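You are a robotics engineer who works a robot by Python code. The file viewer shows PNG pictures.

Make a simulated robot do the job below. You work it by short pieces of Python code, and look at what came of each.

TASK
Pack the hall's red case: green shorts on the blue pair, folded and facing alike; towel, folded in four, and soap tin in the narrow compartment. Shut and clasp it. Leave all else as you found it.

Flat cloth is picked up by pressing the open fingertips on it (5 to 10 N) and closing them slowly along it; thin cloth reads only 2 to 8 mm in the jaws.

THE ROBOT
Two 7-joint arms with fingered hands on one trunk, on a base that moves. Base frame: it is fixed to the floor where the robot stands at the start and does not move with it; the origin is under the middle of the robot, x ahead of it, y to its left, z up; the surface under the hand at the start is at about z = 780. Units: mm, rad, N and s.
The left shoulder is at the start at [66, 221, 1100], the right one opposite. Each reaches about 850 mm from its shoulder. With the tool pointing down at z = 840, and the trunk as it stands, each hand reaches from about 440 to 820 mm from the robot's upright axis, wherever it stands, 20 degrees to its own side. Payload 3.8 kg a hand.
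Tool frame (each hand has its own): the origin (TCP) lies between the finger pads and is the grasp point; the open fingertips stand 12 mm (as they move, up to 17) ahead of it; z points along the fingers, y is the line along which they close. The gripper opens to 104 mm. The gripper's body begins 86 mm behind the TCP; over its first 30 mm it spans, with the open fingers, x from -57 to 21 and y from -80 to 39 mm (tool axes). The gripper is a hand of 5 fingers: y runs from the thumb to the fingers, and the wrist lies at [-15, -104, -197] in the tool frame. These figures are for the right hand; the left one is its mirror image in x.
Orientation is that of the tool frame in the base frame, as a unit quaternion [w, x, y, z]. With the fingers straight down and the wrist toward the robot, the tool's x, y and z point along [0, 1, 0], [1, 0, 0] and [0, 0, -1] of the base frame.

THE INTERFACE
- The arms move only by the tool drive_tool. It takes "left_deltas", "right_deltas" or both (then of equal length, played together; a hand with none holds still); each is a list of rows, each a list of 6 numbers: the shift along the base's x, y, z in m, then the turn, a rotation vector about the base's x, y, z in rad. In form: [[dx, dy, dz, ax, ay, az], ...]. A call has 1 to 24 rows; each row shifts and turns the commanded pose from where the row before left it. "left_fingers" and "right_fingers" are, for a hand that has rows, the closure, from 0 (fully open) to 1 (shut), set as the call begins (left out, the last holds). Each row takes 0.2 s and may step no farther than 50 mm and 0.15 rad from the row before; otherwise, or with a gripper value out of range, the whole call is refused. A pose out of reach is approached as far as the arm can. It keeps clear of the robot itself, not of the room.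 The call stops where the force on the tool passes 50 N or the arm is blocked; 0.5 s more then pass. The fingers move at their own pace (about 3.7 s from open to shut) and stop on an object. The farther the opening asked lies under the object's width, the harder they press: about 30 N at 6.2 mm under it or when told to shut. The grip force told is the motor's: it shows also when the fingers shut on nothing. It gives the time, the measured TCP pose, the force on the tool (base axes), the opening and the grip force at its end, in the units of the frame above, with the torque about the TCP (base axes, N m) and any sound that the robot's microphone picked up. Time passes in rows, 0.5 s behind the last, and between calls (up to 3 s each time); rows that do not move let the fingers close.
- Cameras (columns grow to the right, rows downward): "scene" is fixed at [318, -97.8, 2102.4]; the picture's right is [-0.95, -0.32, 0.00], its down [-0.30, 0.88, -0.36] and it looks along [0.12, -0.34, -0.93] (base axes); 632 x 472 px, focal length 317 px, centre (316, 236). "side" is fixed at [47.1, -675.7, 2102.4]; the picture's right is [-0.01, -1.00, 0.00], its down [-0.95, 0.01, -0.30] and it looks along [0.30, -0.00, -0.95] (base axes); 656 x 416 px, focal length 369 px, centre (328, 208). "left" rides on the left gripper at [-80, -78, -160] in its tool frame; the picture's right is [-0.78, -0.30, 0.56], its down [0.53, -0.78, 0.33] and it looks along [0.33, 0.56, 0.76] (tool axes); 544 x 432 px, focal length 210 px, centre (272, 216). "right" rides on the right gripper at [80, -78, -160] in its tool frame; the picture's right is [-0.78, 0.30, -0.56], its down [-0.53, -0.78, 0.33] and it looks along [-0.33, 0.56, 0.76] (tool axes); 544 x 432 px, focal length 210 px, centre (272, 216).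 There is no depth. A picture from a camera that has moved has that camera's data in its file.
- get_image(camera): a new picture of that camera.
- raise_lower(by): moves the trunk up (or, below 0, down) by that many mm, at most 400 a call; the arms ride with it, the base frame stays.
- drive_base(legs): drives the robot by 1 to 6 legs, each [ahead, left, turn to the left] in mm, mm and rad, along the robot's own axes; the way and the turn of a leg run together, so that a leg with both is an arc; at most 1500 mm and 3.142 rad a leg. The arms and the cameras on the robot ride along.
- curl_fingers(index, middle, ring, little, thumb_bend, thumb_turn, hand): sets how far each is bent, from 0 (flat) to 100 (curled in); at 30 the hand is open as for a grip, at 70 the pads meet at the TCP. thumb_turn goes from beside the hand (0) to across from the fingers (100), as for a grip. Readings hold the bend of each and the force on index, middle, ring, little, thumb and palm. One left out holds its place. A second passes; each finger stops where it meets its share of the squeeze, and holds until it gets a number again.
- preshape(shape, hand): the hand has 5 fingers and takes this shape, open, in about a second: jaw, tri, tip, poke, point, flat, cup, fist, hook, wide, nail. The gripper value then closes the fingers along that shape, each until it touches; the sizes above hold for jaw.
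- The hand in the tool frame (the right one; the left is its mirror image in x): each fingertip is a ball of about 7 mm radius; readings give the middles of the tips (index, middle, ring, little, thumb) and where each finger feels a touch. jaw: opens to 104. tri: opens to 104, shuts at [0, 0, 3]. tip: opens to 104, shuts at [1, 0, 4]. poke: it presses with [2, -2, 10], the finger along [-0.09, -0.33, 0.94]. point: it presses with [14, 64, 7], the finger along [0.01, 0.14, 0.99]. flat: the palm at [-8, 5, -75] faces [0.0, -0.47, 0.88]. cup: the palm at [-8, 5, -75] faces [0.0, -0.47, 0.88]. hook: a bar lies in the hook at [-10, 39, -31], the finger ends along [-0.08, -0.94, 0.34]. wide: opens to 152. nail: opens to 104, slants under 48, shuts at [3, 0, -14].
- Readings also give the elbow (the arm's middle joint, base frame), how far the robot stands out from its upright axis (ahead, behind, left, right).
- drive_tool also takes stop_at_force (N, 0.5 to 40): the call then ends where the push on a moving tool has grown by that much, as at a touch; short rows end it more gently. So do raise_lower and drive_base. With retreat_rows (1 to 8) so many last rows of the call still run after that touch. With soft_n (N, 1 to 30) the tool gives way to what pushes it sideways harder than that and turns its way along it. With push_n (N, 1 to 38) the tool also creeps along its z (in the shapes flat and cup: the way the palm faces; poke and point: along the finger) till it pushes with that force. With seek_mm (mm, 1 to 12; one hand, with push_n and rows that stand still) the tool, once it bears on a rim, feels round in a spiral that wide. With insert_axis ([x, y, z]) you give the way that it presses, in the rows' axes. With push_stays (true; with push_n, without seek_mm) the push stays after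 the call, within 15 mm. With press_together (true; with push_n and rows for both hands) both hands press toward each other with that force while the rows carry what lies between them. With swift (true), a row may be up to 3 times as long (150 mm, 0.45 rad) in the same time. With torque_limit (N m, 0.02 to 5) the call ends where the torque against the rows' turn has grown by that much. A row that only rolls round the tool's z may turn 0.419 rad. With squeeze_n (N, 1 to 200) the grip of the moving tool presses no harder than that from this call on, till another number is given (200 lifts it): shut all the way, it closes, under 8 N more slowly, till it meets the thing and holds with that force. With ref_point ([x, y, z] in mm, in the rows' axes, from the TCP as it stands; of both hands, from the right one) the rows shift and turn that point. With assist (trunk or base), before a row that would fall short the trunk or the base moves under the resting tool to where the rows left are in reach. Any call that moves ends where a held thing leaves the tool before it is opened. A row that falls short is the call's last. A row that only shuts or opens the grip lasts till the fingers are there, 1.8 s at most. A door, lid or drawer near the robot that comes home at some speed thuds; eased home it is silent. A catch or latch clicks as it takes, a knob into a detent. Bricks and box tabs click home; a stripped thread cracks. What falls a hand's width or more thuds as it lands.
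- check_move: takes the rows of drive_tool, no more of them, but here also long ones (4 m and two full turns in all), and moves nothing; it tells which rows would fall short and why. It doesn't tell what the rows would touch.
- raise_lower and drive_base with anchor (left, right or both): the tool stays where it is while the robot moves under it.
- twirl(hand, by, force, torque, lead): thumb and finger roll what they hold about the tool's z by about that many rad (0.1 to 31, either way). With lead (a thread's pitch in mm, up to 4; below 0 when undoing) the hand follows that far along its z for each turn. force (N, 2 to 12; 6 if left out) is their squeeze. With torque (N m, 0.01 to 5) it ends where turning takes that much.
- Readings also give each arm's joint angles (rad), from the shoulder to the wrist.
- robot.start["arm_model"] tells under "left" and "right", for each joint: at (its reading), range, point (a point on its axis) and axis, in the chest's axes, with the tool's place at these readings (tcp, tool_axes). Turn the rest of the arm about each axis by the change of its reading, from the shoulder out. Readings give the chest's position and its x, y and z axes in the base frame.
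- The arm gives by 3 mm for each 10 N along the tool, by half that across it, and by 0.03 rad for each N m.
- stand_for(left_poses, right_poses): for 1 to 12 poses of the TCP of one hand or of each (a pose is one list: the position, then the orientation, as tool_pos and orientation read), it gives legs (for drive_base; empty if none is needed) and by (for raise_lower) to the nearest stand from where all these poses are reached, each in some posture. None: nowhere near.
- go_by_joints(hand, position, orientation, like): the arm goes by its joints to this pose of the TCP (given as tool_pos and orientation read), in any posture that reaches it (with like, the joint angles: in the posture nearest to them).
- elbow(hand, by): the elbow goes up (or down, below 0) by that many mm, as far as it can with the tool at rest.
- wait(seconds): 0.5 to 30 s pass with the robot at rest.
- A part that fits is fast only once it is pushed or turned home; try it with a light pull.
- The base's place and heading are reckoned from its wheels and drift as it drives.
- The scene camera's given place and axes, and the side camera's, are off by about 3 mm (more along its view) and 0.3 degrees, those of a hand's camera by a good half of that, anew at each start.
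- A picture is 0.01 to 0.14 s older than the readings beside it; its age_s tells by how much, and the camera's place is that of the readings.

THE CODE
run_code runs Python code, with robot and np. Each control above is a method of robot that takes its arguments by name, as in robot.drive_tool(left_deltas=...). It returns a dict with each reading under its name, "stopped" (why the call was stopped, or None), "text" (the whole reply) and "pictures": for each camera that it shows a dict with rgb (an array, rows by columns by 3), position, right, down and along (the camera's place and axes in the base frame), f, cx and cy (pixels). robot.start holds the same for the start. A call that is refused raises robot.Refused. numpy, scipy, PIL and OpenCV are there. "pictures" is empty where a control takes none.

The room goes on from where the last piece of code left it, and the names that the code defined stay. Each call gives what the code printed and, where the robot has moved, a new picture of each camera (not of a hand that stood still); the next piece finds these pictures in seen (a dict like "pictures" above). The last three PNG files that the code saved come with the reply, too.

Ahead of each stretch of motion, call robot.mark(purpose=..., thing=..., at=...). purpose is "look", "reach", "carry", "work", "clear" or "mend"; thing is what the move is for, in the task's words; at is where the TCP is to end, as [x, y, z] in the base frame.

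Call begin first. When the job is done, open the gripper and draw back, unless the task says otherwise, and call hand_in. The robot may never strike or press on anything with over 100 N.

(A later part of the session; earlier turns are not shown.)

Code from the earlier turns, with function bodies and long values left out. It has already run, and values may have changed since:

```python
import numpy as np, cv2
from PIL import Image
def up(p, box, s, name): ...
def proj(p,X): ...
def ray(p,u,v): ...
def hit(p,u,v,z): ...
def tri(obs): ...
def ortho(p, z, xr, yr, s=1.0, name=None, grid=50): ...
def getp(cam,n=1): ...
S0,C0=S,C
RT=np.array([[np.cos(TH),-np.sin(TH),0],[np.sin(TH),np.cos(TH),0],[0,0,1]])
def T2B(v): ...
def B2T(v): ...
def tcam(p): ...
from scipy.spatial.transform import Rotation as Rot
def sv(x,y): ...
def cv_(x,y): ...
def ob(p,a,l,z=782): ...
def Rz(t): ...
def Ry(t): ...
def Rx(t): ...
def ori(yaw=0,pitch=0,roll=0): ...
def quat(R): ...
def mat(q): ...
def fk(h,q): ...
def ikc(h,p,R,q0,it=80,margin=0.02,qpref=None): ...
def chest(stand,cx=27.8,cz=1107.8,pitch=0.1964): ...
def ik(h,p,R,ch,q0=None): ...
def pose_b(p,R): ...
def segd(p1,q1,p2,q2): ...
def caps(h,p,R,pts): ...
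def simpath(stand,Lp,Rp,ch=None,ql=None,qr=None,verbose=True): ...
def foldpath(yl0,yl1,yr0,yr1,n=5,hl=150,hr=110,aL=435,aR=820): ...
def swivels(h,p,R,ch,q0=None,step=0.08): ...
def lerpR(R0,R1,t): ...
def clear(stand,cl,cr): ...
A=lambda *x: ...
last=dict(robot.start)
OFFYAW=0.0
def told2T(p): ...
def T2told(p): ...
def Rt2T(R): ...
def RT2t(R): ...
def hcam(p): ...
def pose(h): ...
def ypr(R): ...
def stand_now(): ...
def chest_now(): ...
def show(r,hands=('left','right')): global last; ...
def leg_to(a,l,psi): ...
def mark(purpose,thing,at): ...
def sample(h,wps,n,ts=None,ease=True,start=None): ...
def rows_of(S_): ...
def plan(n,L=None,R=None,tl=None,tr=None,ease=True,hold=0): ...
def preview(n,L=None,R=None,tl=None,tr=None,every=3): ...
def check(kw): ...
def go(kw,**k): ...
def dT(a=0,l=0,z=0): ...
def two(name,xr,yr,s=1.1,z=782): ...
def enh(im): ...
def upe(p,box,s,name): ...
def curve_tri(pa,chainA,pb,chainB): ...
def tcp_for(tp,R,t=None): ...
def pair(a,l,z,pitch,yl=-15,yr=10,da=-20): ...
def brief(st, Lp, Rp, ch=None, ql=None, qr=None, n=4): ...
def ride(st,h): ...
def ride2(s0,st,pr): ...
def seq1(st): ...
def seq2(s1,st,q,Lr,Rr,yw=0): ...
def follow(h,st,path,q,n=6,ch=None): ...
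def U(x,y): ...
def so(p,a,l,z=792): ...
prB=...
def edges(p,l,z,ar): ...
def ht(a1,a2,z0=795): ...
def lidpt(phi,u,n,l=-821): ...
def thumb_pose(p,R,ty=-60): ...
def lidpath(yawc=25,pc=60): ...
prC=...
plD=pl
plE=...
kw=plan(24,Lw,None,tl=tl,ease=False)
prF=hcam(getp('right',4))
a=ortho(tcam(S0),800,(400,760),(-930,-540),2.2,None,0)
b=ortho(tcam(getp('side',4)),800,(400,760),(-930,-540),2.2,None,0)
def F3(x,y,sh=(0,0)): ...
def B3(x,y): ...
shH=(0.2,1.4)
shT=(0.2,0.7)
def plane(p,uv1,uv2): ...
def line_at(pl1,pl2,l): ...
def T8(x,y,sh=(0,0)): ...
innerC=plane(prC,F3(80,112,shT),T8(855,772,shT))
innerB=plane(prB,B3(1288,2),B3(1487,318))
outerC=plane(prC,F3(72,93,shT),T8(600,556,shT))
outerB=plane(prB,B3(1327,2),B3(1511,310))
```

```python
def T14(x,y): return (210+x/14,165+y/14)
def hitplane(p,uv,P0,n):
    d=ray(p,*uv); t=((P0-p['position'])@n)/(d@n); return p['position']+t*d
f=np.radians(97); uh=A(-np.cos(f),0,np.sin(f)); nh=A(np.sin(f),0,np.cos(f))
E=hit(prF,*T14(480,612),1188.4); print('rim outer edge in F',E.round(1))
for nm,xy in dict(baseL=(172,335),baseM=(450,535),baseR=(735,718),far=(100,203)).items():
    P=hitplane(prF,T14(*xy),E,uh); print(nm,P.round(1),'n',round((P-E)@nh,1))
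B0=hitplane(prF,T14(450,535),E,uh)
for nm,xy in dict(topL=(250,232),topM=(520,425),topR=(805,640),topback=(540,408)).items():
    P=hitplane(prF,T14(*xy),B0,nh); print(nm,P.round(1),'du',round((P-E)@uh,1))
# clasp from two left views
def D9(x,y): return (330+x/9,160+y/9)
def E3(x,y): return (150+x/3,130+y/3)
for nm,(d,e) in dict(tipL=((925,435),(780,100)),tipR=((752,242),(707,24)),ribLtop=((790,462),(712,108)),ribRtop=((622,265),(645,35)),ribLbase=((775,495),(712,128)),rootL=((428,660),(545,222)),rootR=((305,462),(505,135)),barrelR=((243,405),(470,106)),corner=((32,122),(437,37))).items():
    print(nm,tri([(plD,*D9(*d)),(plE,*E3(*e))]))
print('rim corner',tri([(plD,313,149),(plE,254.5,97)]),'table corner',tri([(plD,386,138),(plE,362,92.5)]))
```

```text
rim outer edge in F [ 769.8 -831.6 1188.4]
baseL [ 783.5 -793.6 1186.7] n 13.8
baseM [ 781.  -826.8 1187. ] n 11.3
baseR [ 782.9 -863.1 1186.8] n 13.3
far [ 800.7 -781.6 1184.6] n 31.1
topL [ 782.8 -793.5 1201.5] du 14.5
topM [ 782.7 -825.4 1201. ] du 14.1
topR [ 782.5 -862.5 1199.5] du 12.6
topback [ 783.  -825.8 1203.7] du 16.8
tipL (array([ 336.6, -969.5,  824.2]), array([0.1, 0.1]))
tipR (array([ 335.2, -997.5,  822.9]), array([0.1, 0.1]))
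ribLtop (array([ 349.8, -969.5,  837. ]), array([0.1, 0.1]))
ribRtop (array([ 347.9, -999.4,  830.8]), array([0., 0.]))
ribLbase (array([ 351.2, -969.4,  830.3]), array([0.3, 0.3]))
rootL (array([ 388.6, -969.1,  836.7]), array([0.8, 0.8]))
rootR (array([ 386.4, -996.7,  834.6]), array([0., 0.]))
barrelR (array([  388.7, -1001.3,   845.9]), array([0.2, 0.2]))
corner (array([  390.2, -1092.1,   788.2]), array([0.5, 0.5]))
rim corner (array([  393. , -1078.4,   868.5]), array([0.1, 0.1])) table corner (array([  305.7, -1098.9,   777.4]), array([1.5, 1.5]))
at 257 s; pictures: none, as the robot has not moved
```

```python
H=A(736,0,859.5)
def lidpt(phi,u,n,l=-822):
    f=np.radians(phi); return A(H[0]-u*np.cos(f)+n*np.sin(f),l,H[2]+u*np.sin(f)+n*np.cos(f))
print(lidpt(97,331,0),lidpt(0,331,0))
def clasp_pt(psi,l,r=44,off=9.5,hg=(401,838)):
    s,c=np.sin(np.radians(psi)),np.cos(np.radians(psi)); return A(hg[0]-r*c-off*s,l,hg[1]+r*s-off*c)
def lidpath(yawc=20,pc=55,pe=55,yl=0):
    sch=[(97,20,-17,325,-9),(80,26,-17,327,-8),(60,34,-17,330,-7),(45,41,-25,335,-5),(30,47,-35,338,-3),(15,52,-45,340,-2),(0,pe,-50,340,-2)]
    path=[thumb_pose(lidpt(ph,u,n),ori(0,pt,0)@Rot.from_rotvec([0,np.radians(yl*(97-ph)/97),0]).as_matrix(),ty) for ph,pt,ty,u,n in sch]
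    path+=[thumb_pose((335,-880,850),ori(0,pc,0)),thumb_pose((335,-993,812),ori(0,pc,0)),thumb_pose(clasp_pt(-13,-993),ori(0,pc,0)),thumb_pose(clasp_pt(90,-993),ori(0,pc,0)),thumb_pose((340,-850,860),ori(yawc/2,pc,0)),thumb_pose((335,-660,812),ori(yawc,pc,0)),thumb_pose(clasp_pt(90,-650),ori(yawc,pc,0))]
    return path
st=stand_now(); c0=chest_now()
for dz in (150,200,250):
    ch=(c0[0]+A(0,0,dz),c0[1]); q=np.array(last['right_joint angles'])
    for t in np.linspace(0,1,8): q=ik('right',*pose('right'),(c0[0]+A(0,0,dz*t),c0[1]),q)[0]
    path=[pose('right')]+lidpath()
    q,o=follow('right',st,path,q,ch=ch); print(dz)
    for i in range(0,len(o),6):
        p,R_=path[i//6]; w=p+R_@A(-15,-104,-197)
        print('   ',p.round(),'err',round(max(x[0] for x in o[max(i-5,0):i+1])),'elb',o[i][1].round(),'wall',round(min(x[1][1] for x in o[max(i-5,0):i+1])+1108-72),'wr-axis',round(np.hypot(w[0]-st[0],w[1]-st[1])),o[i][2].round(2))
```

```text
[ 776.33875267 -822.         1188.03277619] [ 405.  -822.   859.5]
150
    [ 666. -851. 1226.] err 0 elb [ 187. -940. 1253.] wall 96 wr-axis 551 [ 1.73  0.51 -1.2   1.45  1.12 -0.9   0.4 ]
    [ 782. -822. 1191.] err 0 elb [ 294. -817. 1273.] wall 108 wr-axis 630 [ 1.81 -0.05 -1.21  0.59  1.26 -0.81  0.04]
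    [ 686. -822. 1190.] err 0 elb [ 200. -931. 1240.] wall 105 wr-axis 543 [ 1.69  0.46 -1.27  1.46  0.99 -0.82  0.53]
    [ 578. -822. 1153.] err 0 elb [  87. -975. 1200.] wall 61 wr-axis 457 [ 1.48  0.86 -1.23  2.03  0.66 -0.74  0.83]
    [ 513. -822. 1111.] err 0 elb [   6. -974. 1174.] wall 59 wr-axis 414 [ 1.18  1.1  -1.15  2.27  0.25 -0.59  1.09]
    [ 464. -822. 1053.] err 0 elb [ -57. -953. 1150.] wall 64 wr-axis 390 [ 0.69  1.22 -0.95  2.34 -0.43 -0.44  1.52]
    [ 433. -822.  983.] err 0 elb [ -95. -915. 1107.] wall 87 wr-axis 377 [ 0.18  1.12 -0.69  2.23 -1.3  -0.36  2.11]
    [ 423. -822.  900.] err 0 elb [ -86. -897. 1077.] wall 127 wr-axis 374 [ 0.19  1.01 -0.86  1.97 -1.93 -0.51  2.61]
    [ 367. -880.  901.] err 0 elb [-108. -924. 1136.] wall 112 wr-axis 420 [ 0.16  1.25 -0.88  1.95 -2.03 -0.68  2.89]
    [ 367. -993.  863.] err 35 elb [  13. -980. 1196.] wall 56 wr-axis 533 [ 1.56  1.07 -2.55  1.61 -1.61 -1.17  2.98]
    [ 393. -993.  869.] err 34 elb [  28. -981. 1199.] wall 55 wr-axis 536 [ 1.6   1.02 -2.55  1.6  -1.56 -1.15  2.98]
    [ 424. -993.  933.] err 32 elb [  11. -984. 1230.] wall 52 wr-axis 541 [ 1.79  1.1  -2.55  1.73 -1.56 -0.98  2.98]
    [ 372. -844.  911.] err 18 elb [  -9. -980. 1211.] wall 52 wr-axis 424 [ 1.65  1.16 -2.55  1.96 -1.76 -1.02  2.85]
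    [ 365. -649.  863.] err 0 elb [  82. -953. 1127.] wall 56 wr-axis 269 [ 1.28  0.76 -2.42  1.99 -1.59 -1.13  2.42]
    [ 422. -639.  933.] err 0 elb [  97. -962. 1158.] wall 74 wr-axis 279 [ 1.43  0.77 -2.31  2.15 -1.37 -0.98  2.32]
200
    [ 666. -851. 1226.] err 0 elb [ 180. -944. 1280.] wall 92 wr-axis 551 [ 1.65  0.54 -1.24  1.5   1.05 -0.83  0.44]
    [ 782. -822. 1191.] err 0 elb [ 290. -828. 1297.] wall 104 wr-axis 630 [ 1.72 -0.01 -1.25  0.67  1.21 -0.74  0.09]
    [ 686. -822. 1190.] err 0 elb [ 195. -932. 1266.] wall 104 wr-axis 543 [ 1.61  0.47 -1.3   1.49  0.9  -0.75  0.57]
    [ 578. -822. 1153.] err 0 elb [  82. -971. 1225.] wall 65 wr-axis 457 [ 1.35  0.86 -1.24  2.02  0.51 -0.68  0.88]
    [ 513. -822. 1111.] err 0 elb [   1. -965. 1196.] wall 65 wr-axis 414 [ 1.    1.06 -1.12  2.22  0.05 -0.53  1.15]
    [ 464. -822. 1053.] err 0 elb [ -63. -932. 1160.] wall 75 wr-axis 390 [ 0.45  1.11 -0.82  2.25 -0.63 -0.36  1.56]
    [ 433. -822.  983.] err 0 elb [-102. -742. 1043.] wall 114 wr-axis 377 [-0.22  0.42 -0.15  2.09 -1.39  0.27  1.71]
    [ 423. -822.  900.] err 0 elb [ -62. -664. 1024.] wall 316 wr-axis 374 [-0.23  0.09  0.    1.79 -1.12  0.62  1.16]
    [ 367. -880.  901.] err 0 elb [ -86. -686. 1032.] wall 350 wr-axis 420 [-0.26  0.19  0.16  1.77 -1.02  0.75  1.19]
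    [ 367. -993.  863.] err 0 elb [ -32. -765. 1024.] wall 271 wr-axis 533 [ 0.05  0.31  0.23  1.29 -0.93  0.96  1.13]
    [ 393. -993.  869.] err 0 elb [ -19. -770. 1022.] wall 266 wr-axis 536 [ 0.1   0.3   0.19  1.29 -0.95  0.92  1.15]
    [ 424. -993.  933.] err 0 elb [ -27. -781. 1027.] wall 255 wr-axis 541 [ 0.1   0.36  0.13  1.49 -1.02  0.76  1.36]
    [ 372. -844.  911.] err 0 elb [ -94. -707. 1035.] wall 267 wr-axis 424 [-0.25  0.27  0.09  1.79 -1.03  0.83  1.25]
    [ 365. -649.  863.] err 0 elb [-105. -628. 1048.] wall 344 wr-axis 269 [-0.43  0.09 -0.16  1.79 -1.15  0.85  0.97]
    [ 422. -639.  933.] err 0 elb [ -91. -649. 1037.] wall 387 wr-axis 279 [-0.34  0.14 -0.3   1.98 -1.34  0.63  1.27]
250
    [ 666. -851. 1226.] err 0 elb [ 174. -944. 1308.] wall 92 wr-axis 551 [ 1.57  0.55 -1.27  1.52  0.96 -0.75  0.48]
    [ 782. -822. 1191.] err 0 elb [ 287. -830. 1323.] wall 103 wr-axis 630 [ 1.64 -0.   -1.29  0.69  1.18 -0.66  0.11]
    [ 686. -822. 1190.] err 0 elb [ 191. -931. 1293.] wall 105 wr-axis 543 [ 1.53  0.48 -1.33  1.48  0.8  -0.68  0.62]
    [ 578. -822. 1153.] err 0 elb [  77. -963. 1248.] wall 73 wr-axis 457 [ 1.23  0.84 -1.24  1.98  0.36 -0.61  0.92]
    [ 513. -822. 1111.] err 0 elb [  -4. -950. 1215.] wall 73 wr-axis 414 [ 0.82  1.01 -1.06  2.15 -0.13 -0.46  1.19]
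    [ 464. -822. 1053.] err 0 elb [ -73. -892. 1162.] wall 92 wr-axis 390 [ 0.21  0.93 -0.65  2.12 -0.77 -0.23  1.5 ]
    [ 433. -822.  983.] err 0 elb [ -91. -726. 1086.] wall 165 wr-axis 377 [-0.21  0.35 -0.16  1.93 -1.06  0.34  1.29]
    [ 423. -822.  900.] err 0 elb [ -48. -675. 1069.] wall 324 wr-axis 374 [-0.16  0.1  -0.02  1.58 -0.93  0.68  0.93]
    [ 367. -880.  901.] err 0 elb [ -74. -700. 1077.] wall 336 wr-axis 420 [-0.2   0.21  0.1   1.56 -0.86  0.8   0.98]
    [ 367. -993.  863.] err 0 elb [  -9. -784. 1075.] wall 252 wr-axis 533 [ 0.16  0.33  0.14  1.02 -0.8   1.04  0.94]
    [ 393. -993.  869.] err 0 elb [   4. -787. 1075.] wall 249 wr-axis 536 [ 0.2   0.31  0.12  1.01 -0.82  1.    0.95]
    [ 424. -993.  933.] err 0 elb [ -14. -789. 1077.] wall 247 wr-axis 541 [ 0.15  0.36  0.07  1.29 -0.87  0.81  1.14]
    [ 372. -844.  911.] err 0 elb [ -82. -720. 1081.] wall 259 wr-axis 424 [-0.19  0.29  0.02  1.58 -0.89  0.87  1.05]
    [ 365. -649.  863.] err 0 elb [ -86. -646. 1085.] wall 330 wr-axis 269 [-0.33  0.11 -0.2   1.57 -1.    0.89  0.8 ]
    [ 422. -639.  933.] err 0 elb [ -80. -659. 1081.] wall 377 wr-axis 279 [-0.29  0.15 -0.32  1.79 -1.14  0.66  1.04]
at 257 s; pictures: none, as the robot has not moved
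```

```python
def toldpose(p,R):
    Rb=RT@Rz(-OFFYAW)@R
    q=Rot.from_matrix(Rb).as_quat(); return [float(x) for x in T2told(p)]+[float(q[3]),float(q[0]),float(q[1]),float(q[2])]
print(np.round(toldpose(*pose('right')),3),last['right_tool_pos'],last['right_orientation'])
P=lidpath()
r=robot.stand_for(right_poses=[toldpose(*P[i]) for i in (0,2,3,4,5,6,8,10,12,13)])
print(r['text'])
print({k:(v if k!='left' and k!='right' else '...') for k,v in robot.start['arm_model'].items()})
print(robot.start['text'][:1500])
```

```text
[ 453.2   -976.7   1226.5      0.166    0.762    0.612    0.133] [453.2, -976.7, 1226.5] [0.166, 0.762, 0.612, 0.133]
legs: [[0.0, 0.0, 0.262]]
by: 100.0
{'left': '...', 'right': '...'}
time_s: 0.0
left_tool_pos: [512.2, 160.7, 990.4]
left_orientation: [0.004, 0.706, 0.708, 0.003]
left_wrist_force: [0.0, 0.0, 0.0]
left_wrist_torque: [0.0, 0.0, 0.0]
left_finger_gap: 103.7
left_gripper_force: 0.0
left_shape: jaw
left_bend: [30.0, 30.0, 30.0, 30.0, 30.0, 97.0]
left_finger forces: [0.1, 0.0, 0.0, 0.0, 0.0, 0.1]
left_fingertips: [[-5.6, 58.5, 2.4], [11.0, 59.2, 4.2], [27.5, 59.7, -0.1], [42.3, 56.2, -18.4], [0.0, -59.5, 1.3]]
left_joint angles: [1.012, 0.503, -0.415, 2.129, 0.585, -2.005, 0.661]
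left_elbow: [275.0, 350.8, 941.0]
right_tool_pos: [445.6, -229.7, 956.2]
right_orientation: [0.002, 0.71, 0.705, 0.001]
right_wrist_force: [0.0, 0.0, 0.0]
right_wrist_torque: [0.0, 0.0, 0.0]
right_finger_gap: 103.7
right_gripper_force: 0.1
right_shape: jaw
right_bend: [30.0, 30.0, 30.0, 30.0, 30.0, 97.0]
right_finger forces: [0.0, 0.1, 0.0, 0.0, 0.1, 0.0]
right_fingertips: [[5.9, 57.7, 3.0], [-10.9, 59.1, 4.4], [-28.3, 59.1, 0.3], [-42.5, 56.9, -18.9], [-0.5, -59.0, 1.6]]
right_joint angles: [0.672, 0.852, -0.162, 2.407, 0.819, -1.864, 0.721]
right_elbow: [181.0, -438.2, 939.0]
trunk travel left (down, up): [-183.0, 273.0]
robot x, y, heading: [-1.1, -1.3, -0.003]
stands out: [590.0, 320.0, 420.0, 520.0]
chest position: [26.7, -0.1, 1107.8]
chest axes: [[0.9808, 0.0, -0.1951], [0.0, 1.0, 0.0], [0.1951, 0.0, 0.9808]]
at 257 s; pictures: scene, side
```

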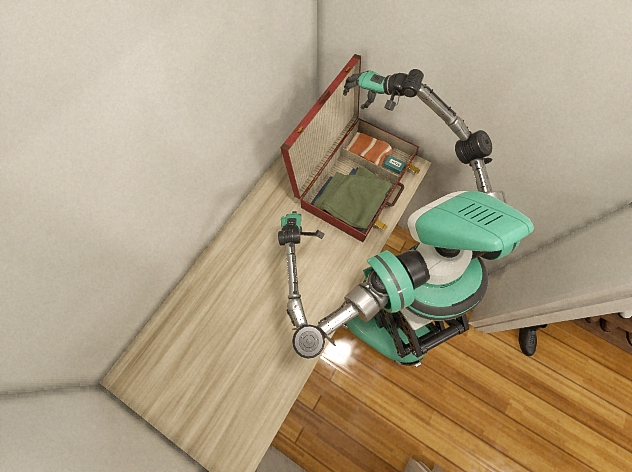

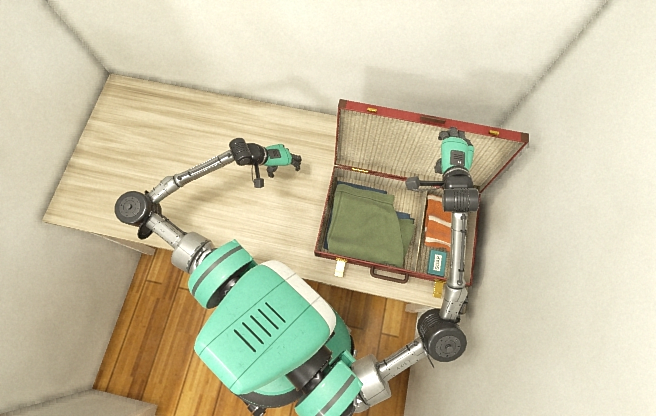

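```python
mark('reach','lid of the red case',(782,-822,1191))
r=show(robot.raise_lower(by=230,anchor='both'))
print(last['chest position'],last['chest axes'],last['stands out'])
st=stand_now(); ch=chest_now()
path=[pose('right')]+lidpath()
q,o=follow('right',st,path,np.array(last['right_joint angles']),ch=ch)
for i in range(0,len(o),6):
    p,R_=path[i//6]; w=p+R_@A(-15,-104,-197)
    print('   ',p.round(),'err',round(max(x[0] for x in o[max(i-5,0):i+1])),'elb',o[i][1].round(),'wall',round(min(x[1][1] for x in o[max(i-5,0):i+1])+1108-72),'wr-axis',round(np.hypot(w[0]-st[0],w[1]-st[1])),o[i][2].round(2))
```

```text
t 260.7 stopped: None | stand [  99.7 -477.1  -34.2] chest [  76. -456. 1342.] pitch 0.007 travel [-413.0, 43.0]
  left [ 649.6 -399.9  939.7] ypr [-58.2  -0.2  -0.2] F [-0.2 -0.  -0.1] gap 73.3 grip 0.0 ff [0.0, 0.0, 0.1, 0.1, 0.0, 0.0] elb [ 438.  -87. 1319.] q [ 1.39  1.46 -1.98  1.82  1.4  -0.36 -0.02]
  right [ 666.5 -850.6 1226. ] ypr [ 0.2 24.6 -0.4] F [-0.  -0.3  0. ] gap 63.6 grip 0.0 ff [0.1, 0.1, 0.0, 0.0, 0.0, 0.1] elb [ 164. -893. 1316.] q [ 1.46  0.42 -1.31  1.21  1.14 -0.68  0.28]
[-36.6, -462.4, 1341.5] [[0.6878, -0.7258, -0.0066], [0.7258, 0.6879, 0.0], [0.0045, -0.0047, 1.0]] [740.0, 370.0, 570.0, 390.0]
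    [ 666. -851. 1226.] err 0 elb [ 164. -893. 1316.] wall 143 wr-axis 550 [ 1.46  0.42 -1.31  1.21  1.14 -0.68  0.28]
    [ 782. -822. 1191.] err 68 elb [ 261. -761. 1322.] wall 160 wr-axis 630 [ 1.49 -0.14 -1.44  0.35  1.58 -0.59 -0.19]
    [ 686. -822. 1190.] err 33 elb [ 180. -882. 1344.] wall 154 wr-axis 543 [ 1.59  0.36 -1.66  1.18  1.14 -0.45  0.54]
    [ 578. -822. 1153.] err 0 elb [  68. -938. 1286.] wall 98 wr-axis 457 [ 1.33  0.77 -1.5   1.76  0.43 -0.47  1.03]
    [ 513. -822. 1111.] err 0 elb [  -8. -933. 1230.] wall 96 wr-axis 414 [ 0.91  0.95 -1.26  1.97 -0.08 -0.4   1.27]
    [ 464. -822. 1053.] err 0 elb [ -73. -887. 1163.] wall 107 wr-axis 390 [ 0.31  0.92 -0.82  1.98 -0.69 -0.22  1.54]
    [ 433. -822.  983.] err 0 elb [ -98. -743. 1072.] wall 165 wr-axis 377 [-0.19  0.43 -0.25  1.81 -1.04  0.27  1.37]
    [ 423. -822.  900.] err 0 elb [ -59. -679. 1052.] wall 311 wr-axis 374 [-0.19  0.14 -0.07  1.48 -0.93  0.62  0.99]
    [ 367. -880.  901.] err 0 elb [ -88. -704. 1060.] wall 332 wr-axis 420 [-0.23  0.26  0.04  1.47 -0.86  0.74  1.03]
    [ 367. -993.  863.] err 0 elb [ -11. -785. 1075.] wall 251 wr-axis 533 [ 0.16  0.34  0.08  0.83 -0.81  1.03  0.94]
    [ 393. -993.  869.] err 0 elb [   5. -788. 1077.] wall 248 wr-axis 536 [ 0.22  0.32  0.06  0.81 -0.82  1.    0.94]
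    [ 424. -993.  933.] err 0 elb [ -13. -788. 1076.] wall 248 wr-axis 541 [ 0.16  0.36  0.    1.11 -0.87  0.81  1.15]
    [ 372. -844.  911.] err 0 elb [ -92. -722. 1065.] wall 259 wr-axis 424 [-0.21  0.33 -0.04  1.48 -0.89  0.82  1.11]
    [ 365. -649.  863.] err 0 elb [-102. -645. 1062.] wall 328 wr-axis 269 [-0.38  0.14 -0.24  1.52 -0.99  0.83  0.88]
    [ 422. -639.  933.] err 0 elb [ -89. -665. 1058.] wall 371 wr-axis 279 [-0.3   0.19 -0.37  1.71 -1.12  0.6   1.13]
at 261 s; pictures: scene, side
```

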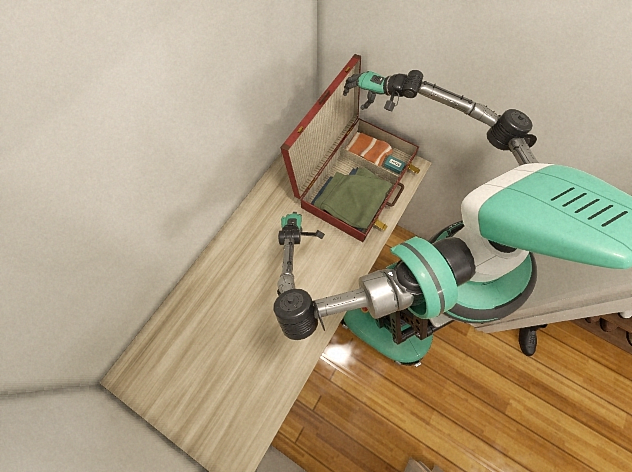

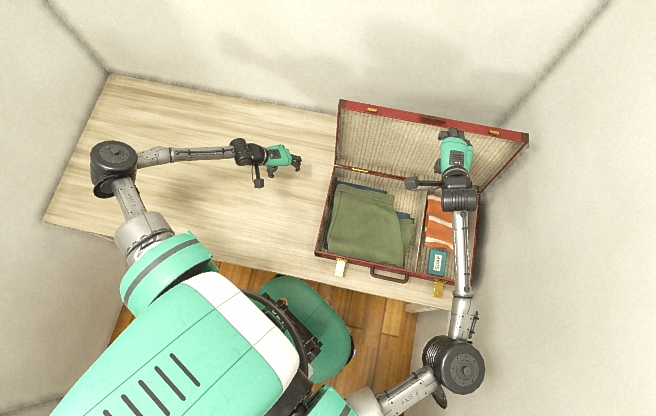

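```python
print(last['time_s'],np.round(stand_now(),1),pose('left')[0].round(),pose('right')[0].round())
s0=stand_now(); c0=chest_now()
def chest_at(st):
    dR=Rz(np.radians(st[2]-s0[2])); return dR@(c0[0]-A(s0[0],s0[1],0))+A(st[0],st[1],0),dR@c0[1]
def q_at(h,st):
    q=np.array(last[h+'_joint angles'])
    for t in np.linspace(0,1,8):
        q=ik(h,*pose(h),chest_at(np.array(s0)+(np.array(st)-np.array(s0))*t),q)[0]
    return q
for st in [(100,-477,-19),(100,-465,-15),(105,-460,-12)]:
    path=[pose('right')]+lidpath()
    q,o=follow('right',st,path,q_at('right',st),ch=chest_at(st)); print(st)
    for i in range(0,len(o),6):
        p,R_=path[i//6]; w=p+R_@A(-15,-104,-197)
        print('   ',p.round(),'err',round(max(x[0] for x in o[max(i-5,0):i+1])),'elb',o[i][1].round(),'wall',round(min(x[1][1] for x in o[max(i-5,0):i+1])+1108-72),'wr-axis',round(np.hypot(w[0]-st[0],w[1]-st[1])),o[i][2].round(2))
    ql_,ol=follow('left',st,[pose('left'),(A(600,-690,950),ori(-60,0,0)),(A(600,-690,900),ori(-60,0,0))],q_at('left',st),ch=chest_at(st))
    print('  left err',round(max(x[0] for x in ol)),ol[0][2].round(2),ql_.round(2),ol[-1][1].round())
```

```text
260.7 [  99.7 -477.1  -34.2] [ 650. -400.  940.] [ 666. -851. 1226.]
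(100, -477, -19)
    [ 666. -851. 1226.] err 0 elb [ 173. -944. 1313.] wall 92 wr-axis 550 [ 1.41  0.85 -1.28  1.54  1.   -0.73  0.51]
    [ 782. -822. 1191.] err 0 elb [ 287. -838. 1319.] wall 103 wr-axis 630 [ 1.47  0.32 -1.3   0.76  1.2  -0.67  0.15]
    [ 686. -822. 1190.] err 0 elb [ 191. -932. 1299.] wall 104 wr-axis 542 [ 1.36  0.78 -1.32  1.52  0.84 -0.67  0.65]
    [ 578. -822. 1153.] err 0 elb [  79. -969. 1277.] wall 67 wr-axis 457 [ 1.05  1.15 -1.22  2.01  0.33 -0.57  1.08]
    [ 513. -822. 1111.] err 0 elb [  14. -969. 1272.] wall 66 wr-axis 414 [ 0.63  1.32 -1.05  2.18 -0.36 -0.5   1.63]
    [ 464. -822. 1053.] err 0 elb [ -14. -964. 1265.] wall 68 wr-axis 390 [ 0.31  1.36 -1.02  2.16 -1.09 -0.61  2.2 ]
    [ 433. -822.  983.] err 0 elb [ -16. -951. 1229.] wall 74 wr-axis 377 [ 0.19  1.25 -1.11  1.96 -1.53 -0.78  2.5 ]
    [ 423. -822.  900.] err 0 elb [  -1. -923. 1173.] wall 89 wr-axis 374 [ 0.17  1.04 -1.19  1.62 -1.8  -0.92  2.71]
    [ 367. -880.  901.] err 0 elb [ -22. -940. 1208.] wall 96 wr-axis 421 [ 0.12  1.19 -1.22  1.6  -1.87 -1.04  2.89]
    [ 367. -993.  863.] err 73 elb [  36. -957. 1230.] wall 79 wr-axis 533 [ 0.75  1.17 -2.    1.3  -1.64 -1.23  2.98]
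    [ 393. -993.  869.] err 75 elb [  45. -957. 1231.] wall 79 wr-axis 536 [ 0.8   1.15 -2.    1.29 -1.62 -1.19  2.98]
    [ 424. -993.  933.] err 69 elb [  35. -968. 1261.] wall 68 wr-axis 541 [ 0.94  1.25 -2.    1.47 -1.63 -1.06  2.98]
    [ 372. -844.  911.] err 39 elb [  85. -961. 1253.] wall 68 wr-axis 424 [ 1.15  1.06 -2.52  1.62 -1.6  -1.35  2.89]
    [ 365. -649.  863.] err 0 elb [ 146. -902. 1176.] wall 80 wr-axis 269 [ 0.9   0.69 -2.42  1.62 -1.5  -1.39  2.58]
    [ 422. -639.  933.] err 0 elb [ 159. -923. 1219.] wall 113 wr-axis 278 [ 1.1   0.76 -2.37  1.84 -1.41 -1.23  2.5 ]
  left err 0 [ 1.39  1.05 -1.92  1.6   1.59 -0.43 -0.2 ] [ 1.29  0.22 -1.9   1.12  1.15 -0.49  0.48] [ 453. -320. 1249.]
(100, -465, -15)
    [ 666. -851. 1226.] err 0 elb [ 173. -944. 1315.] wall 92 wr-axis 559 [ 1.39  0.98 -1.26  1.6   1.02 -0.72  0.51]
    [ 782. -822. 1191.] err 0 elb [ 288. -850. 1316.] wall 102 wr-axis 637 [ 1.45  0.47 -1.3   0.89  1.18 -0.68  0.2 ]
    [ 686. -822. 1190.] err 0 elb [ 191. -933. 1300.] wall 103 wr-axis 550 [ 1.33  0.91 -1.3   1.57  0.85 -0.66  0.65]
    [ 578. -822. 1153.] err 0 elb [  79. -965. 1292.] wall 71 wr-axis 466 [ 1.01  1.28 -1.2   2.05  0.31 -0.54  1.15]
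    [ 513. -822. 1111.] err 0 elb [  23. -967. 1303.] wall 69 wr-axis 425 [ 0.65  1.46 -1.11  2.21 -0.49 -0.51  1.84]
    [ 464. -822. 1053.] err 0 elb [   9. -964. 1299.] wall 70 wr-axis 401 [ 0.44  1.49 -1.21  2.18 -1.14 -0.71  2.34]
    [ 433. -822.  983.] err 0 elb [  16. -956. 1257.] wall 73 wr-axis 389 [ 0.32  1.35 -1.31  1.98 -1.49 -0.92  2.55]
    [ 423. -822.  900.] err 0 elb [  33. -931. 1195.] wall 83 wr-axis 386 [ 0.27  1.12 -1.37  1.64 -1.69 -1.05  2.71]
    [ 367. -880.  901.] err 0 elb [  13. -944. 1226.] wall 92 wr-axis 432 [ 0.22  1.25 -1.41  1.59 -1.77 -1.17  2.89]
    [ 367. -993.  863.] err 71 elb [  50. -950. 1233.] wall 85 wr-axis 545 [ 0.64  1.22 -1.92  1.31 -1.62 -1.27  2.98]
    [ 393. -993.  869.] err 71 elb [  59. -950. 1232.] wall 86 wr-axis 548 [ 0.69  1.2  -1.92  1.31 -1.6  -1.23  2.98]
    [ 424. -993.  933.] err 64 elb [  48. -961. 1266.] wall 75 wr-axis 553 [ 0.83  1.31 -1.92  1.48 -1.61 -1.1   2.98]
    [ 372. -844.  911.] err 38 elb [  98. -955. 1257.] wall 74 wr-axis 436 [ 1.11  1.13 -2.51  1.62 -1.6  -1.4   2.91]
    [ 365. -649.  863.] err 0 elb [ 161. -897. 1179.] wall 87 wr-axis 281 [ 0.88  0.75 -2.42  1.63 -1.5  -1.44  2.58]
    [ 422. -639.  933.] err 0 elb [ 171. -919. 1225.] wall 117 wr-axis 289 [ 1.09  0.84 -2.39  1.86 -1.42 -1.27  2.5 ]
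  left err 0 [ 1.38  0.91 -1.9   1.52  1.61 -0.45 -0.22] [ 1.27  0.07 -1.9   0.96  1.29 -0.48  0.33] [ 431. -327. 1244.]
(105, -460, -12)
    [ 666. -851. 1226.] err 0 elb [ 174. -947. 1318.] wall 89 wr-axis 559 [ 1.37  1.09 -1.25  1.66  1.02 -0.72  0.53]
    [ 782. -822. 1191.] err 0 elb [ 289. -866. 1313.] wall 97 wr-axis 636 [ 1.44  0.61 -1.3   1.01  1.14 -0.7   0.28]
    [ 686. -822. 1190.] err 0 elb [ 192. -938. 1302.] wall 98 wr-axis 550 [ 1.31  1.01 -1.28  1.64  0.84 -0.67  0.68]
    [ 578. -822. 1153.] err 0 elb [  81. -965. 1307.] wall 71 wr-axis 467 [ 0.99  1.39 -1.2   2.1   0.25 -0.52  1.24]
    [ 513. -822. 1111.] err 0 elb [  34. -965. 1328.] wall 70 wr-axis 427 [ 0.73  1.58 -1.24  2.25 -0.6  -0.54  2.  ]
    [ 464. -822. 1053.] err 0 elb [  28. -964. 1321.] wall 71 wr-axis 404 [ 0.57  1.58 -1.4   2.21 -1.18 -0.78  2.42]
    [ 433. -822.  983.] err 0 elb [  43. -959. 1276.] wall 72 wr-axis 392 [ 0.45  1.42 -1.51  2.   -1.47 -1.02  2.58]
    [ 423. -822.  900.] err 0 elb [  66. -937. 1211.] wall 79 wr-axis 389 [ 0.38  1.17 -1.57  1.65 -1.6  -1.18  2.71]
    [ 367. -880.  901.] err 0 elb [  46. -948. 1238.] wall 88 wr-axis 437 [ 0.33  1.29 -1.61  1.6  -1.69 -1.28  2.88]
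    [ 367. -993.  863.] err 68 elb [  65. -947. 1234.] wall 87 wr-axis 550 [ 0.53  1.25 -1.85  1.32 -1.6  -1.32  2.98]
    [ 393. -993.  869.] err 68 elb [  71. -947. 1234.] wall 88 wr-axis 552 [ 0.56  1.24 -1.82  1.32 -1.6  -1.26  2.98]
    [ 424. -993.  933.] err 63 elb [  69. -959. 1270.] wall 77 wr-axis 557 [ 0.82  1.35 -1.97  1.5  -1.57 -1.17  2.98]
    [ 372. -844.  911.] err 40 elb [ 113. -953. 1260.] wall 77 wr-axis 441 [ 1.08  1.18 -2.52  1.63 -1.6  -1.44  2.91]
    [ 365. -649.  863.] err 0 elb [ 177. -894. 1180.] wall 89 wr-axis 285 [ 0.86  0.79 -2.43  1.65 -1.5  -1.49  2.57]
    [ 422. -639.  933.] err 0 elb [ 186. -918. 1228.] wall 118 wr-axis 292 [ 1.08  0.89 -2.41  1.88 -1.43 -1.32  2.5 ]
  left err 0 [ 1.38  0.83 -1.89  1.48  1.62 -0.46 -0.22] [ 1.26 -0.02 -1.9   0.88  1.35 -0.49  0.24] [ 419. -331. 1240.]
at 261 s; pictures: none, as the robot has not moved
```

```python
def lid_sched(p0=36,pe=55,rl=(0,0,0)):
    phs=[97,90,83,70,55,40,25,12,0]
    pts=np.interp(phs,[0,25,55,97],[pe,48,39,p0]); rls=np.interp(phs,[0,45,97],rl[::-1])
    us=[313,318,324,329,333,337,339,340,340]; ns=[-9,-9,-8,-7,-6,-4,-2,-2,-2]; tys=[-21,-21,-21,-21,-25,-35,-45,-50,-50]
    return [thumb_pose(lidpt(ph,u,n),ori(0,pt,0)@Rot.from_rotvec([0,np.radians(r_),0]).as_matrix(),ty) for ph,pt,r_,u,n,ty in zip(phs,pts,rls,us,ns,tys)]
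ch=chest_now(); st=stand_now(); qn=np.array(last['right_joint angles'])
sw=swivels('right',*pose('right'),ch,qn); print([int(s[1][3][2]) for s in sw][::3])
tail=lidpath()[7:]
for de in (0,-60,-120):
    q0=qn if de==0 else min(sw,key=lambda s:abs(s[1][3][2]-(1316+de)))[0]
    for rl in [(0,0,0),(0,12,12),(0,-12,-12)]:
        P=[pose('right')]+lid_sched(rl=rl)
        q,o=follow('right',st,P,q0,n=4,ch=ch); Q=np.array([x[2] for x in o]); E_=np.array([x[1] for x in o])
        q2,o2=follow('right',st,[P[-1]]+tail,q,ch=ch)
        print(de,rl,'ypr end',ypr(P[-1][1]),'err',round(max(x[0] for x in o)),round(max(x[0] for x in o2)),'minq4',Q[:,3].min().round(2),'min|q6|',np.abs(Q[:,5]).min().round(2),'max dq',np.abs(np.diff(Q[5:],axis=0)).max().round(2),'max elb step',np.linalg.norm(np.diff(E_[5:],axis=0),axis=1).max().round(),'wall',round(E_[:,1].min()+1108-72),'end q',q.round(2),E_[-1].round())
```

```text
[1474, 1471, 1468, 1464, 1459, 1449, 1435, 1416, 1394, 1371, 1347, 1323, 1299, 1277, 1255, 1236, 1220, 1209, 1201, 1199, 1202]
0 (0, 0, 0) ypr end [ 0. 55.  0.] err 0 0 minq4 0.25 min|q6| 0.03 max dq 0.24 max elb step 25.0 wall 114 end q [-0.15  0.35 -0.29  1.48 -0.47  0.5   0.71] [ -79. -729. 1063.]
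0 (0, 12, 12) ypr end [-0. 55. 12.] err 0 0 minq4 0.25 min|q6| 0.02 max dq 0.21 max elb step 25.0 wall 105 end q [ 0.21  0.72 -0.9   1.35  0.34  0.64  0.44] [ -58. -844. 1115.]
0 (0, -12, -12) ypr end [  0.  55. -12.] err 0 157 minq4 0.25 min|q6| 0.28 max dq 0.28 max elb step 25.0 wall 119 end q [ 0.1   0.69 -0.93  1.54 -2.02 -0.62  2.52] [ -75. -823. 1103.]
-60 (0, 0, 0) ypr end [ 0. 55.  0.] err 0 0 minq4 0.25 min|q6| 0.03 max dq 0.15 max elb step 24.0 wall 151 end q [-0.06  0.53 -0.53  1.48  0.09  0.47  0.33] [ -84. -778. 1081.]
-60 (0, 12, 12) ypr end [-0. 55. 12.] err 0 0 minq4 0.25 min|q6| 0.03 max dq 0.14 max elb step 24.0 wall 124 end q [ 0.47  0.81 -1.32  1.35  0.79  0.74  0.19] [ -34. -881. 1147.]
-60 (0, -12, -12) ypr end [  0.  55. -12.] err 0 0 minq4 0.25 min|q6| 0.01 max dq 0.17 max elb step 24.0 wall 163 end q [-0.25  0.13 -0.15  1.54 -0.58  0.44  0.52] [ -72. -664. 1054.]
-120 (0, 0, 0) ypr end [ 0. 55.  0.] err 0 0 minq4 0.25 min|q6| 0.43 max dq 0.16 max elb step 23.0 wall 280 end q [-0.19 -0.03  0.1   1.48  1.94 -0.76 -2.04] [ -35. -642. 1049.]
-120 (0, 12, 12) ypr end [-0. 55. 12.] err 0 0 minq4 0.25 min|q6| 0.43 max dq 0.14 max elb step 22.0 wall 280 end q [-0.06 -0.09  0.27  1.36  1.73 -1.06 -1.83] [   4. -652. 1049.]
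-120 (0, -12, -12) ypr end [  0.  55. -12.] err 0 0 minq4 0.25 min|q6| 0.01 max dq 0.15 max elb step 23.0 wall 257 end q [-0.07  0.55 -0.65  1.54  0.75  0.48 -0.43] [ -88. -779. 1082.]
at 261 s; pictures: none, as the robot has not moved
```

```python
def orl(pt,rl): return ori(0,pt,0)@Rot.from_rotvec([0,np.radians(rl),0]).as_matrix()
def mid_pose(phi,u,n,R,l=-822): return lidpt(phi,u,n,l)-R@A(0,0,3.5),R
pre=mid_pose(97,346,6.5,orl(37,-8))
P=[pre,mid_pose(97,324,6.5,orl(37,-8)),mid_pose(90,331,6,orl(37,-7)),mid_pose(83,332,5,orl(37,-5)),mid_pose(69,337,10,orl(37,-1)),mid_pose(55,342,16,orl(37,3))]
P+=[thumb_pose(lidpt(ph,343,-4),orl(pt,rl),ty) for ph,pt,rl,ty in [(48,39,5,-25),(40,42,7,-32),(32,45,8,-40),(25,48,9,-46),(18,50,10,-50),(12,52,10,-50),(6,54,10,-50),(0,55,10,-50)]]
q,o=follow('right',st,[pose('right')]+P,qn,n=4,ch=ch)
for i in range(0,len(o),4): print(round(o[i][0]),o[i][1].round(),o[i][2].round(2))
T2=[thumb_pose((335,-880,845),orl(55,5)),thumb_pose((335,-993,812),orl(55,0)),thumb_pose(clasp_pt(90,-993),orl(55,0)),thumb_pose((340,-850,860),ori(10,55,0)),thumb_pose((335,-660,812),ori(15,55,0)),thumb_pose(clasp_pt(90,-650),ori(15,55,0))]
r=robot.check_move(right_deltas=rows_of([pose('right')]+P+T2)); print(r['text'])
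```

```text
0 [ 164. -893. 1316.] [ 1.46  0.42 -1.31  1.21  1.14 -0.68  0.28]
0 [ 252. -779. 1309.] [ 1.44 -0.08 -1.36  0.53  0.92 -0.29  0.29]
0 [ 250. -781. 1298.] [ 1.41 -0.07 -1.36  0.53  0.85 -0.26  0.35]
0 [ 209. -841. 1279.] [ 1.34  0.18 -1.29  0.98  0.57 -0.43  0.61]
0 [ 172. -875. 1265.] [ 1.27  0.35 -1.26  1.26  0.53 -0.5   0.67]
0 [ 102. -914. 1248.] [ 1.16  0.61 -1.22  1.61  0.52 -0.52  0.73]
0 [  31. -932. 1237.] [ 1.02  0.84 -1.19  1.86  0.49 -0.45  0.8 ]
0 [  -3. -931. 1224.] [ 0.88  0.92 -1.13  1.92  0.39 -0.35  0.85]
0 [ -38. -919. 1203.] [ 0.65  0.97 -1.    1.95  0.24 -0.21  0.92]
0 [ -66. -898. 1174.] [ 0.39  0.95 -0.82  1.94  0.09 -0.08  0.92]
0 [ -84. -873. 1150.] [ 0.2   0.88 -0.68  1.88  0.02  0.06  0.87]
0 [ -92. -853. 1132.] [ 0.09  0.82 -0.63  1.79 -0.    0.21  0.81]
0 [ -94. -833. 1116.] [ 0.03  0.75 -0.59  1.68 -0.02  0.34  0.74]
0 [ -87. -816. 1102.] [ 0.01  0.67 -0.58  1.54 -0.04  0.47  0.68]
0 [ -72. -803. 1090.] [ 0.03  0.59 -0.59  1.38 -0.06  0.59  0.64]
every row is in reach
right fingertips at the last pose, as now bent (base frame): [[286.0, -712.0, 962.0], [288.0, -729.0, 963.0], [285.0, -746.0, 965.0], [277.0, -760.0, 974.0], [242.0, -719.0, 900.0]]
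at 261 s; pictures: scene, side
```

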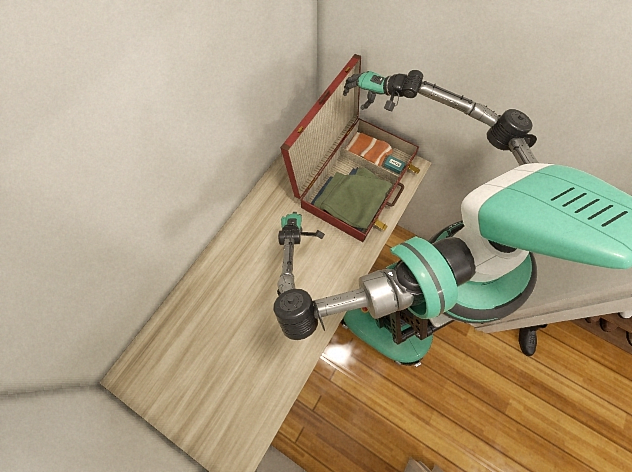

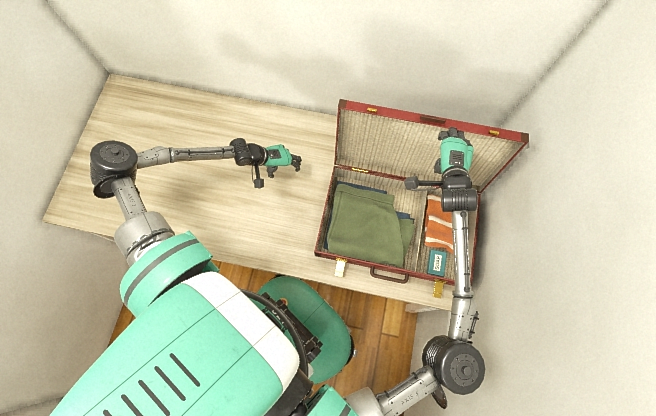

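```python
prG=hcam(getp('right',3))
for box in [(10,40,150,140),(170,330,270,420)]:
    x0,y0,x1,y1=box
    g=lambda p: cv2.cvtColor(p['rgb'][y0:y1,x0:x1],cv2.COLOR_RGB2GRAY).astype(np.float32)
    print(cv2.phaseCorrelate(g(prF),g(prG)), proj(prG,A(776,-600,1188))-proj(prF,A(776,-600,1188)))
pre=mid_pose(97,348,4,orl(37,-8))
kw=plan(8,None,[(A(740,-830,1220),orl(33,-5)),pre],tr=[0.55,1]); r=check(kw)
if 'every row is in reach' in r['text']:
    mark('reach','lid of the red case',mid_pose(97,324,6.5,orl(37,-8))[0])
    r=go(kw,right_fingers=0.6); print(last['right_fingertips'])
    prH=hcam(getp('right',4))
    def overlay(p,pts,box,s,name,lines=[]):
        x0,y0,x1,y1=box
        im=np.array(Image.fromarray(enh(np.ascontiguousarray(p['rgb'][y0:y1,x0:x1]))).resize(((x1-x0)*s,(y1-y0)*s),Image.BICUBIC))
        f=lambda P: tuple(int(round(v)) for v in (proj(p,np.array(P,float))-[x0,y0])*s)
        for P in pts: cv2.circle(im,f(P),4,(0,0,255),-1)
        for P,Q in lines: cv2.line(im,f(P),f(Q),(0,255,255),1)
        if name: Image.fromarray(im).save(name)
        return im
    def tips(h='right'):
        p,R=pose(h); return [p+R@A(*t) for t in last[h+'_fingertips']]
    def lidlines(ph,l0=-793.5,l1=-863):
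        return [(lidpt(ph,331,0,-700),lidpt(ph,331,0,-950)),(lidpt(ph,324,0,-700),lidpt(ph,324,0,-950)),(lidpt(ph,331,6,l0),lidpt(ph,347,6,l0)),(lidpt(ph,347,6,l0),lidpt(ph,347,6,l1)),(lidpt(ph,347,6,l1),lidpt(ph,331,6,l1)),(lidpt(ph,331,6,l0),lidpt(ph,331,6,l1))]
    overlay(prH,tips(),(170,160,370,330),6,'ov.png',lidlines(97))
```

```text
((-0.8262251489900052, -0.035199469839085396), 0.9032380072275797) [-0.96454348 -1.35691292]
((0.38850962231790476, -0.5940447319676707), 0.9052727467219035) [-0.96454348 -1.35691292]
check: every row is in reach
right fingertips at the last pose, as now bent (base frame): [[605.0, -974.0, 1227.0], [600.0, -991.0, 1229.0], [593.0, -1006.0, 1234.0], [584.0, -1016.0, 1246.0], [542.0, -966.0, 1182.0]]
t 262.9 stopped: None | stand [  99.7 -477.1  -34.2] chest [  75. -456. 1344.] pitch 0.006 travel [-413.0, 43.0]
  left [ 649.5 -399.5  939.9] ypr [-58.2  -0.2  -0.2] F [-0.5  0.2 -0.3] gap 73.3 grip 0.1 ff [0.0, 0.0, 0.0, 0.1, 0.0, 0.0] elb [ 438.  -88. 1321.] q [ 1.38  1.46 -1.98  1.81  1.4  -0.35 -0.02]
  right [ 778.7 -820.5 1207.5] ypr [ 0.  37.  -7.7] F [-0.3 -0.5  0. ] gap 41.8 grip 0.0 ff [0.0, 0.1, 0.0, 0.0, 0.0, 0.0] elb [ 248. -788. 1310.] q [ 1.44 -0.04 -1.37  0.59  0.87 -0.3   0.35]
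  + right joints allow a turn about the tool's z of [0.0, 0.0]
[[5.5, 28.2, 4.4], [-11.2, 28.4, 4.5], [-27.7, 28.3, -1.2], [-42.9, 30.1, -12.1], [-0.4, -29.0, 2.5]]
at 263 s; pictures: scene, right, side, ov.png
```

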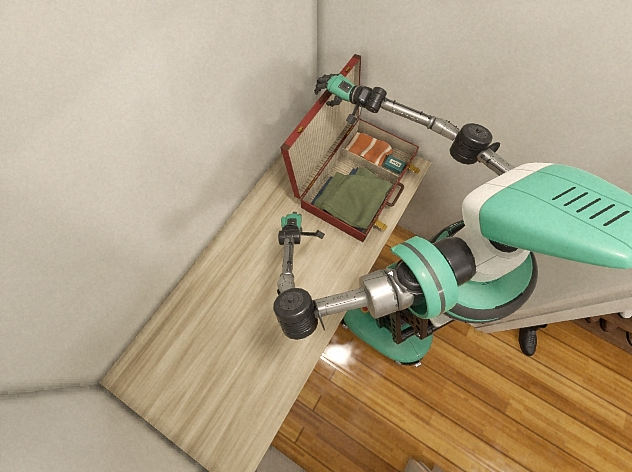

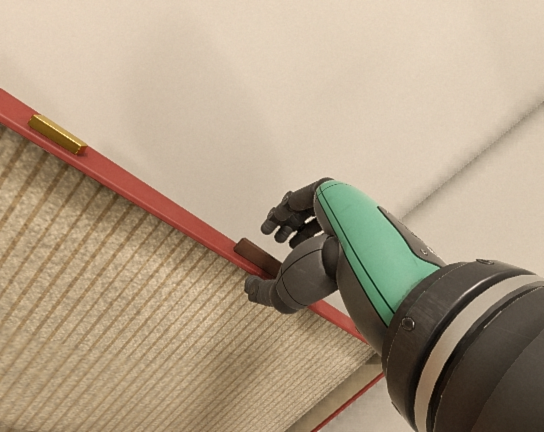

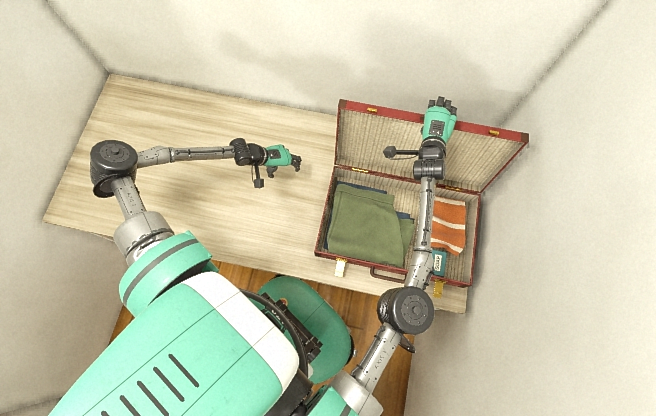

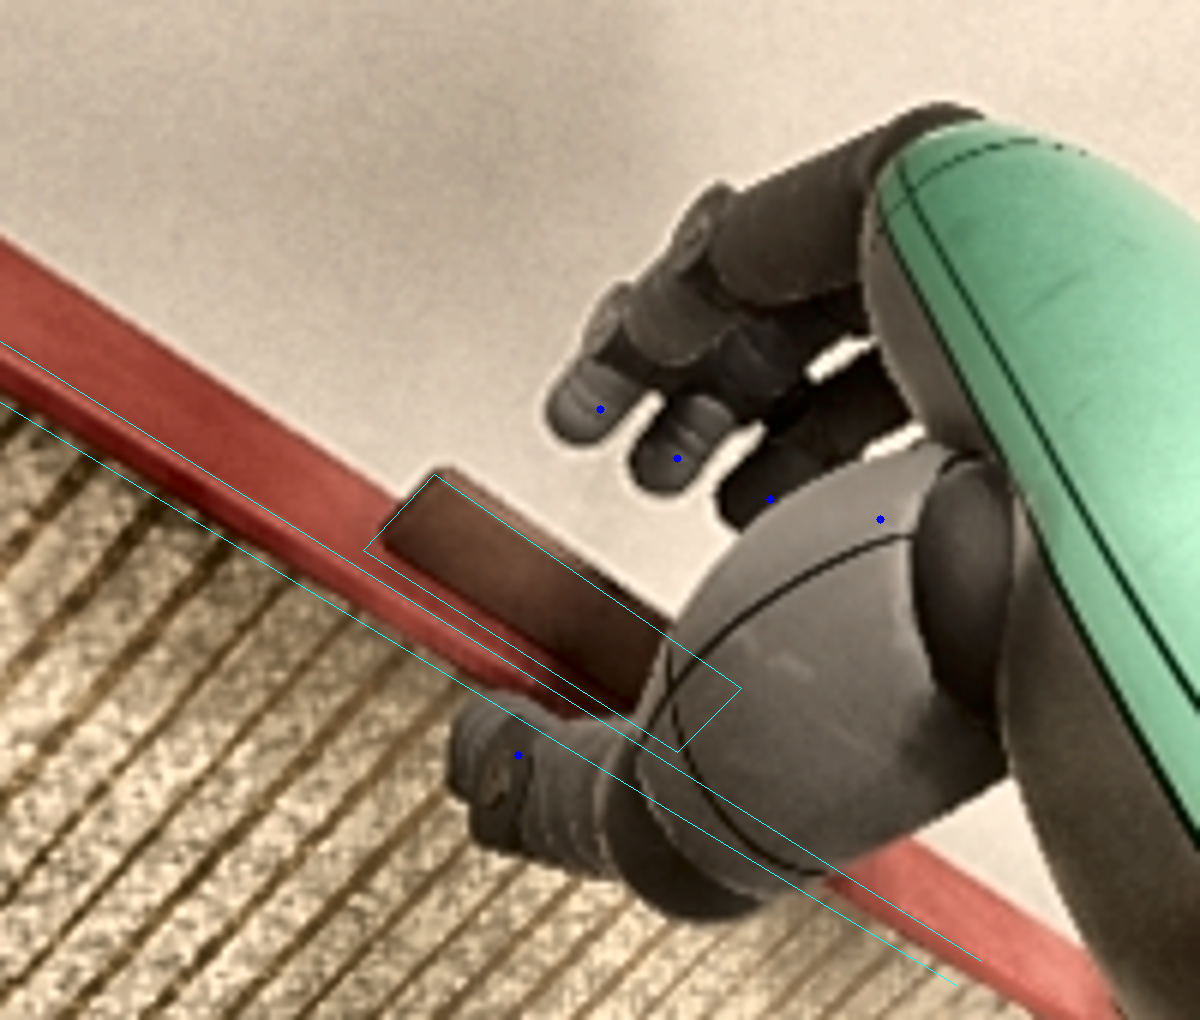

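```python
a=overlay(prG,[],(100,95,145,140),16,None); b=overlay(prH,[],(20,100,92,172),10,None)
Image.fromarray(np.hstack([a,b])).save('catch.png')
```

```text
at 263 s; pictures: catch.png
```

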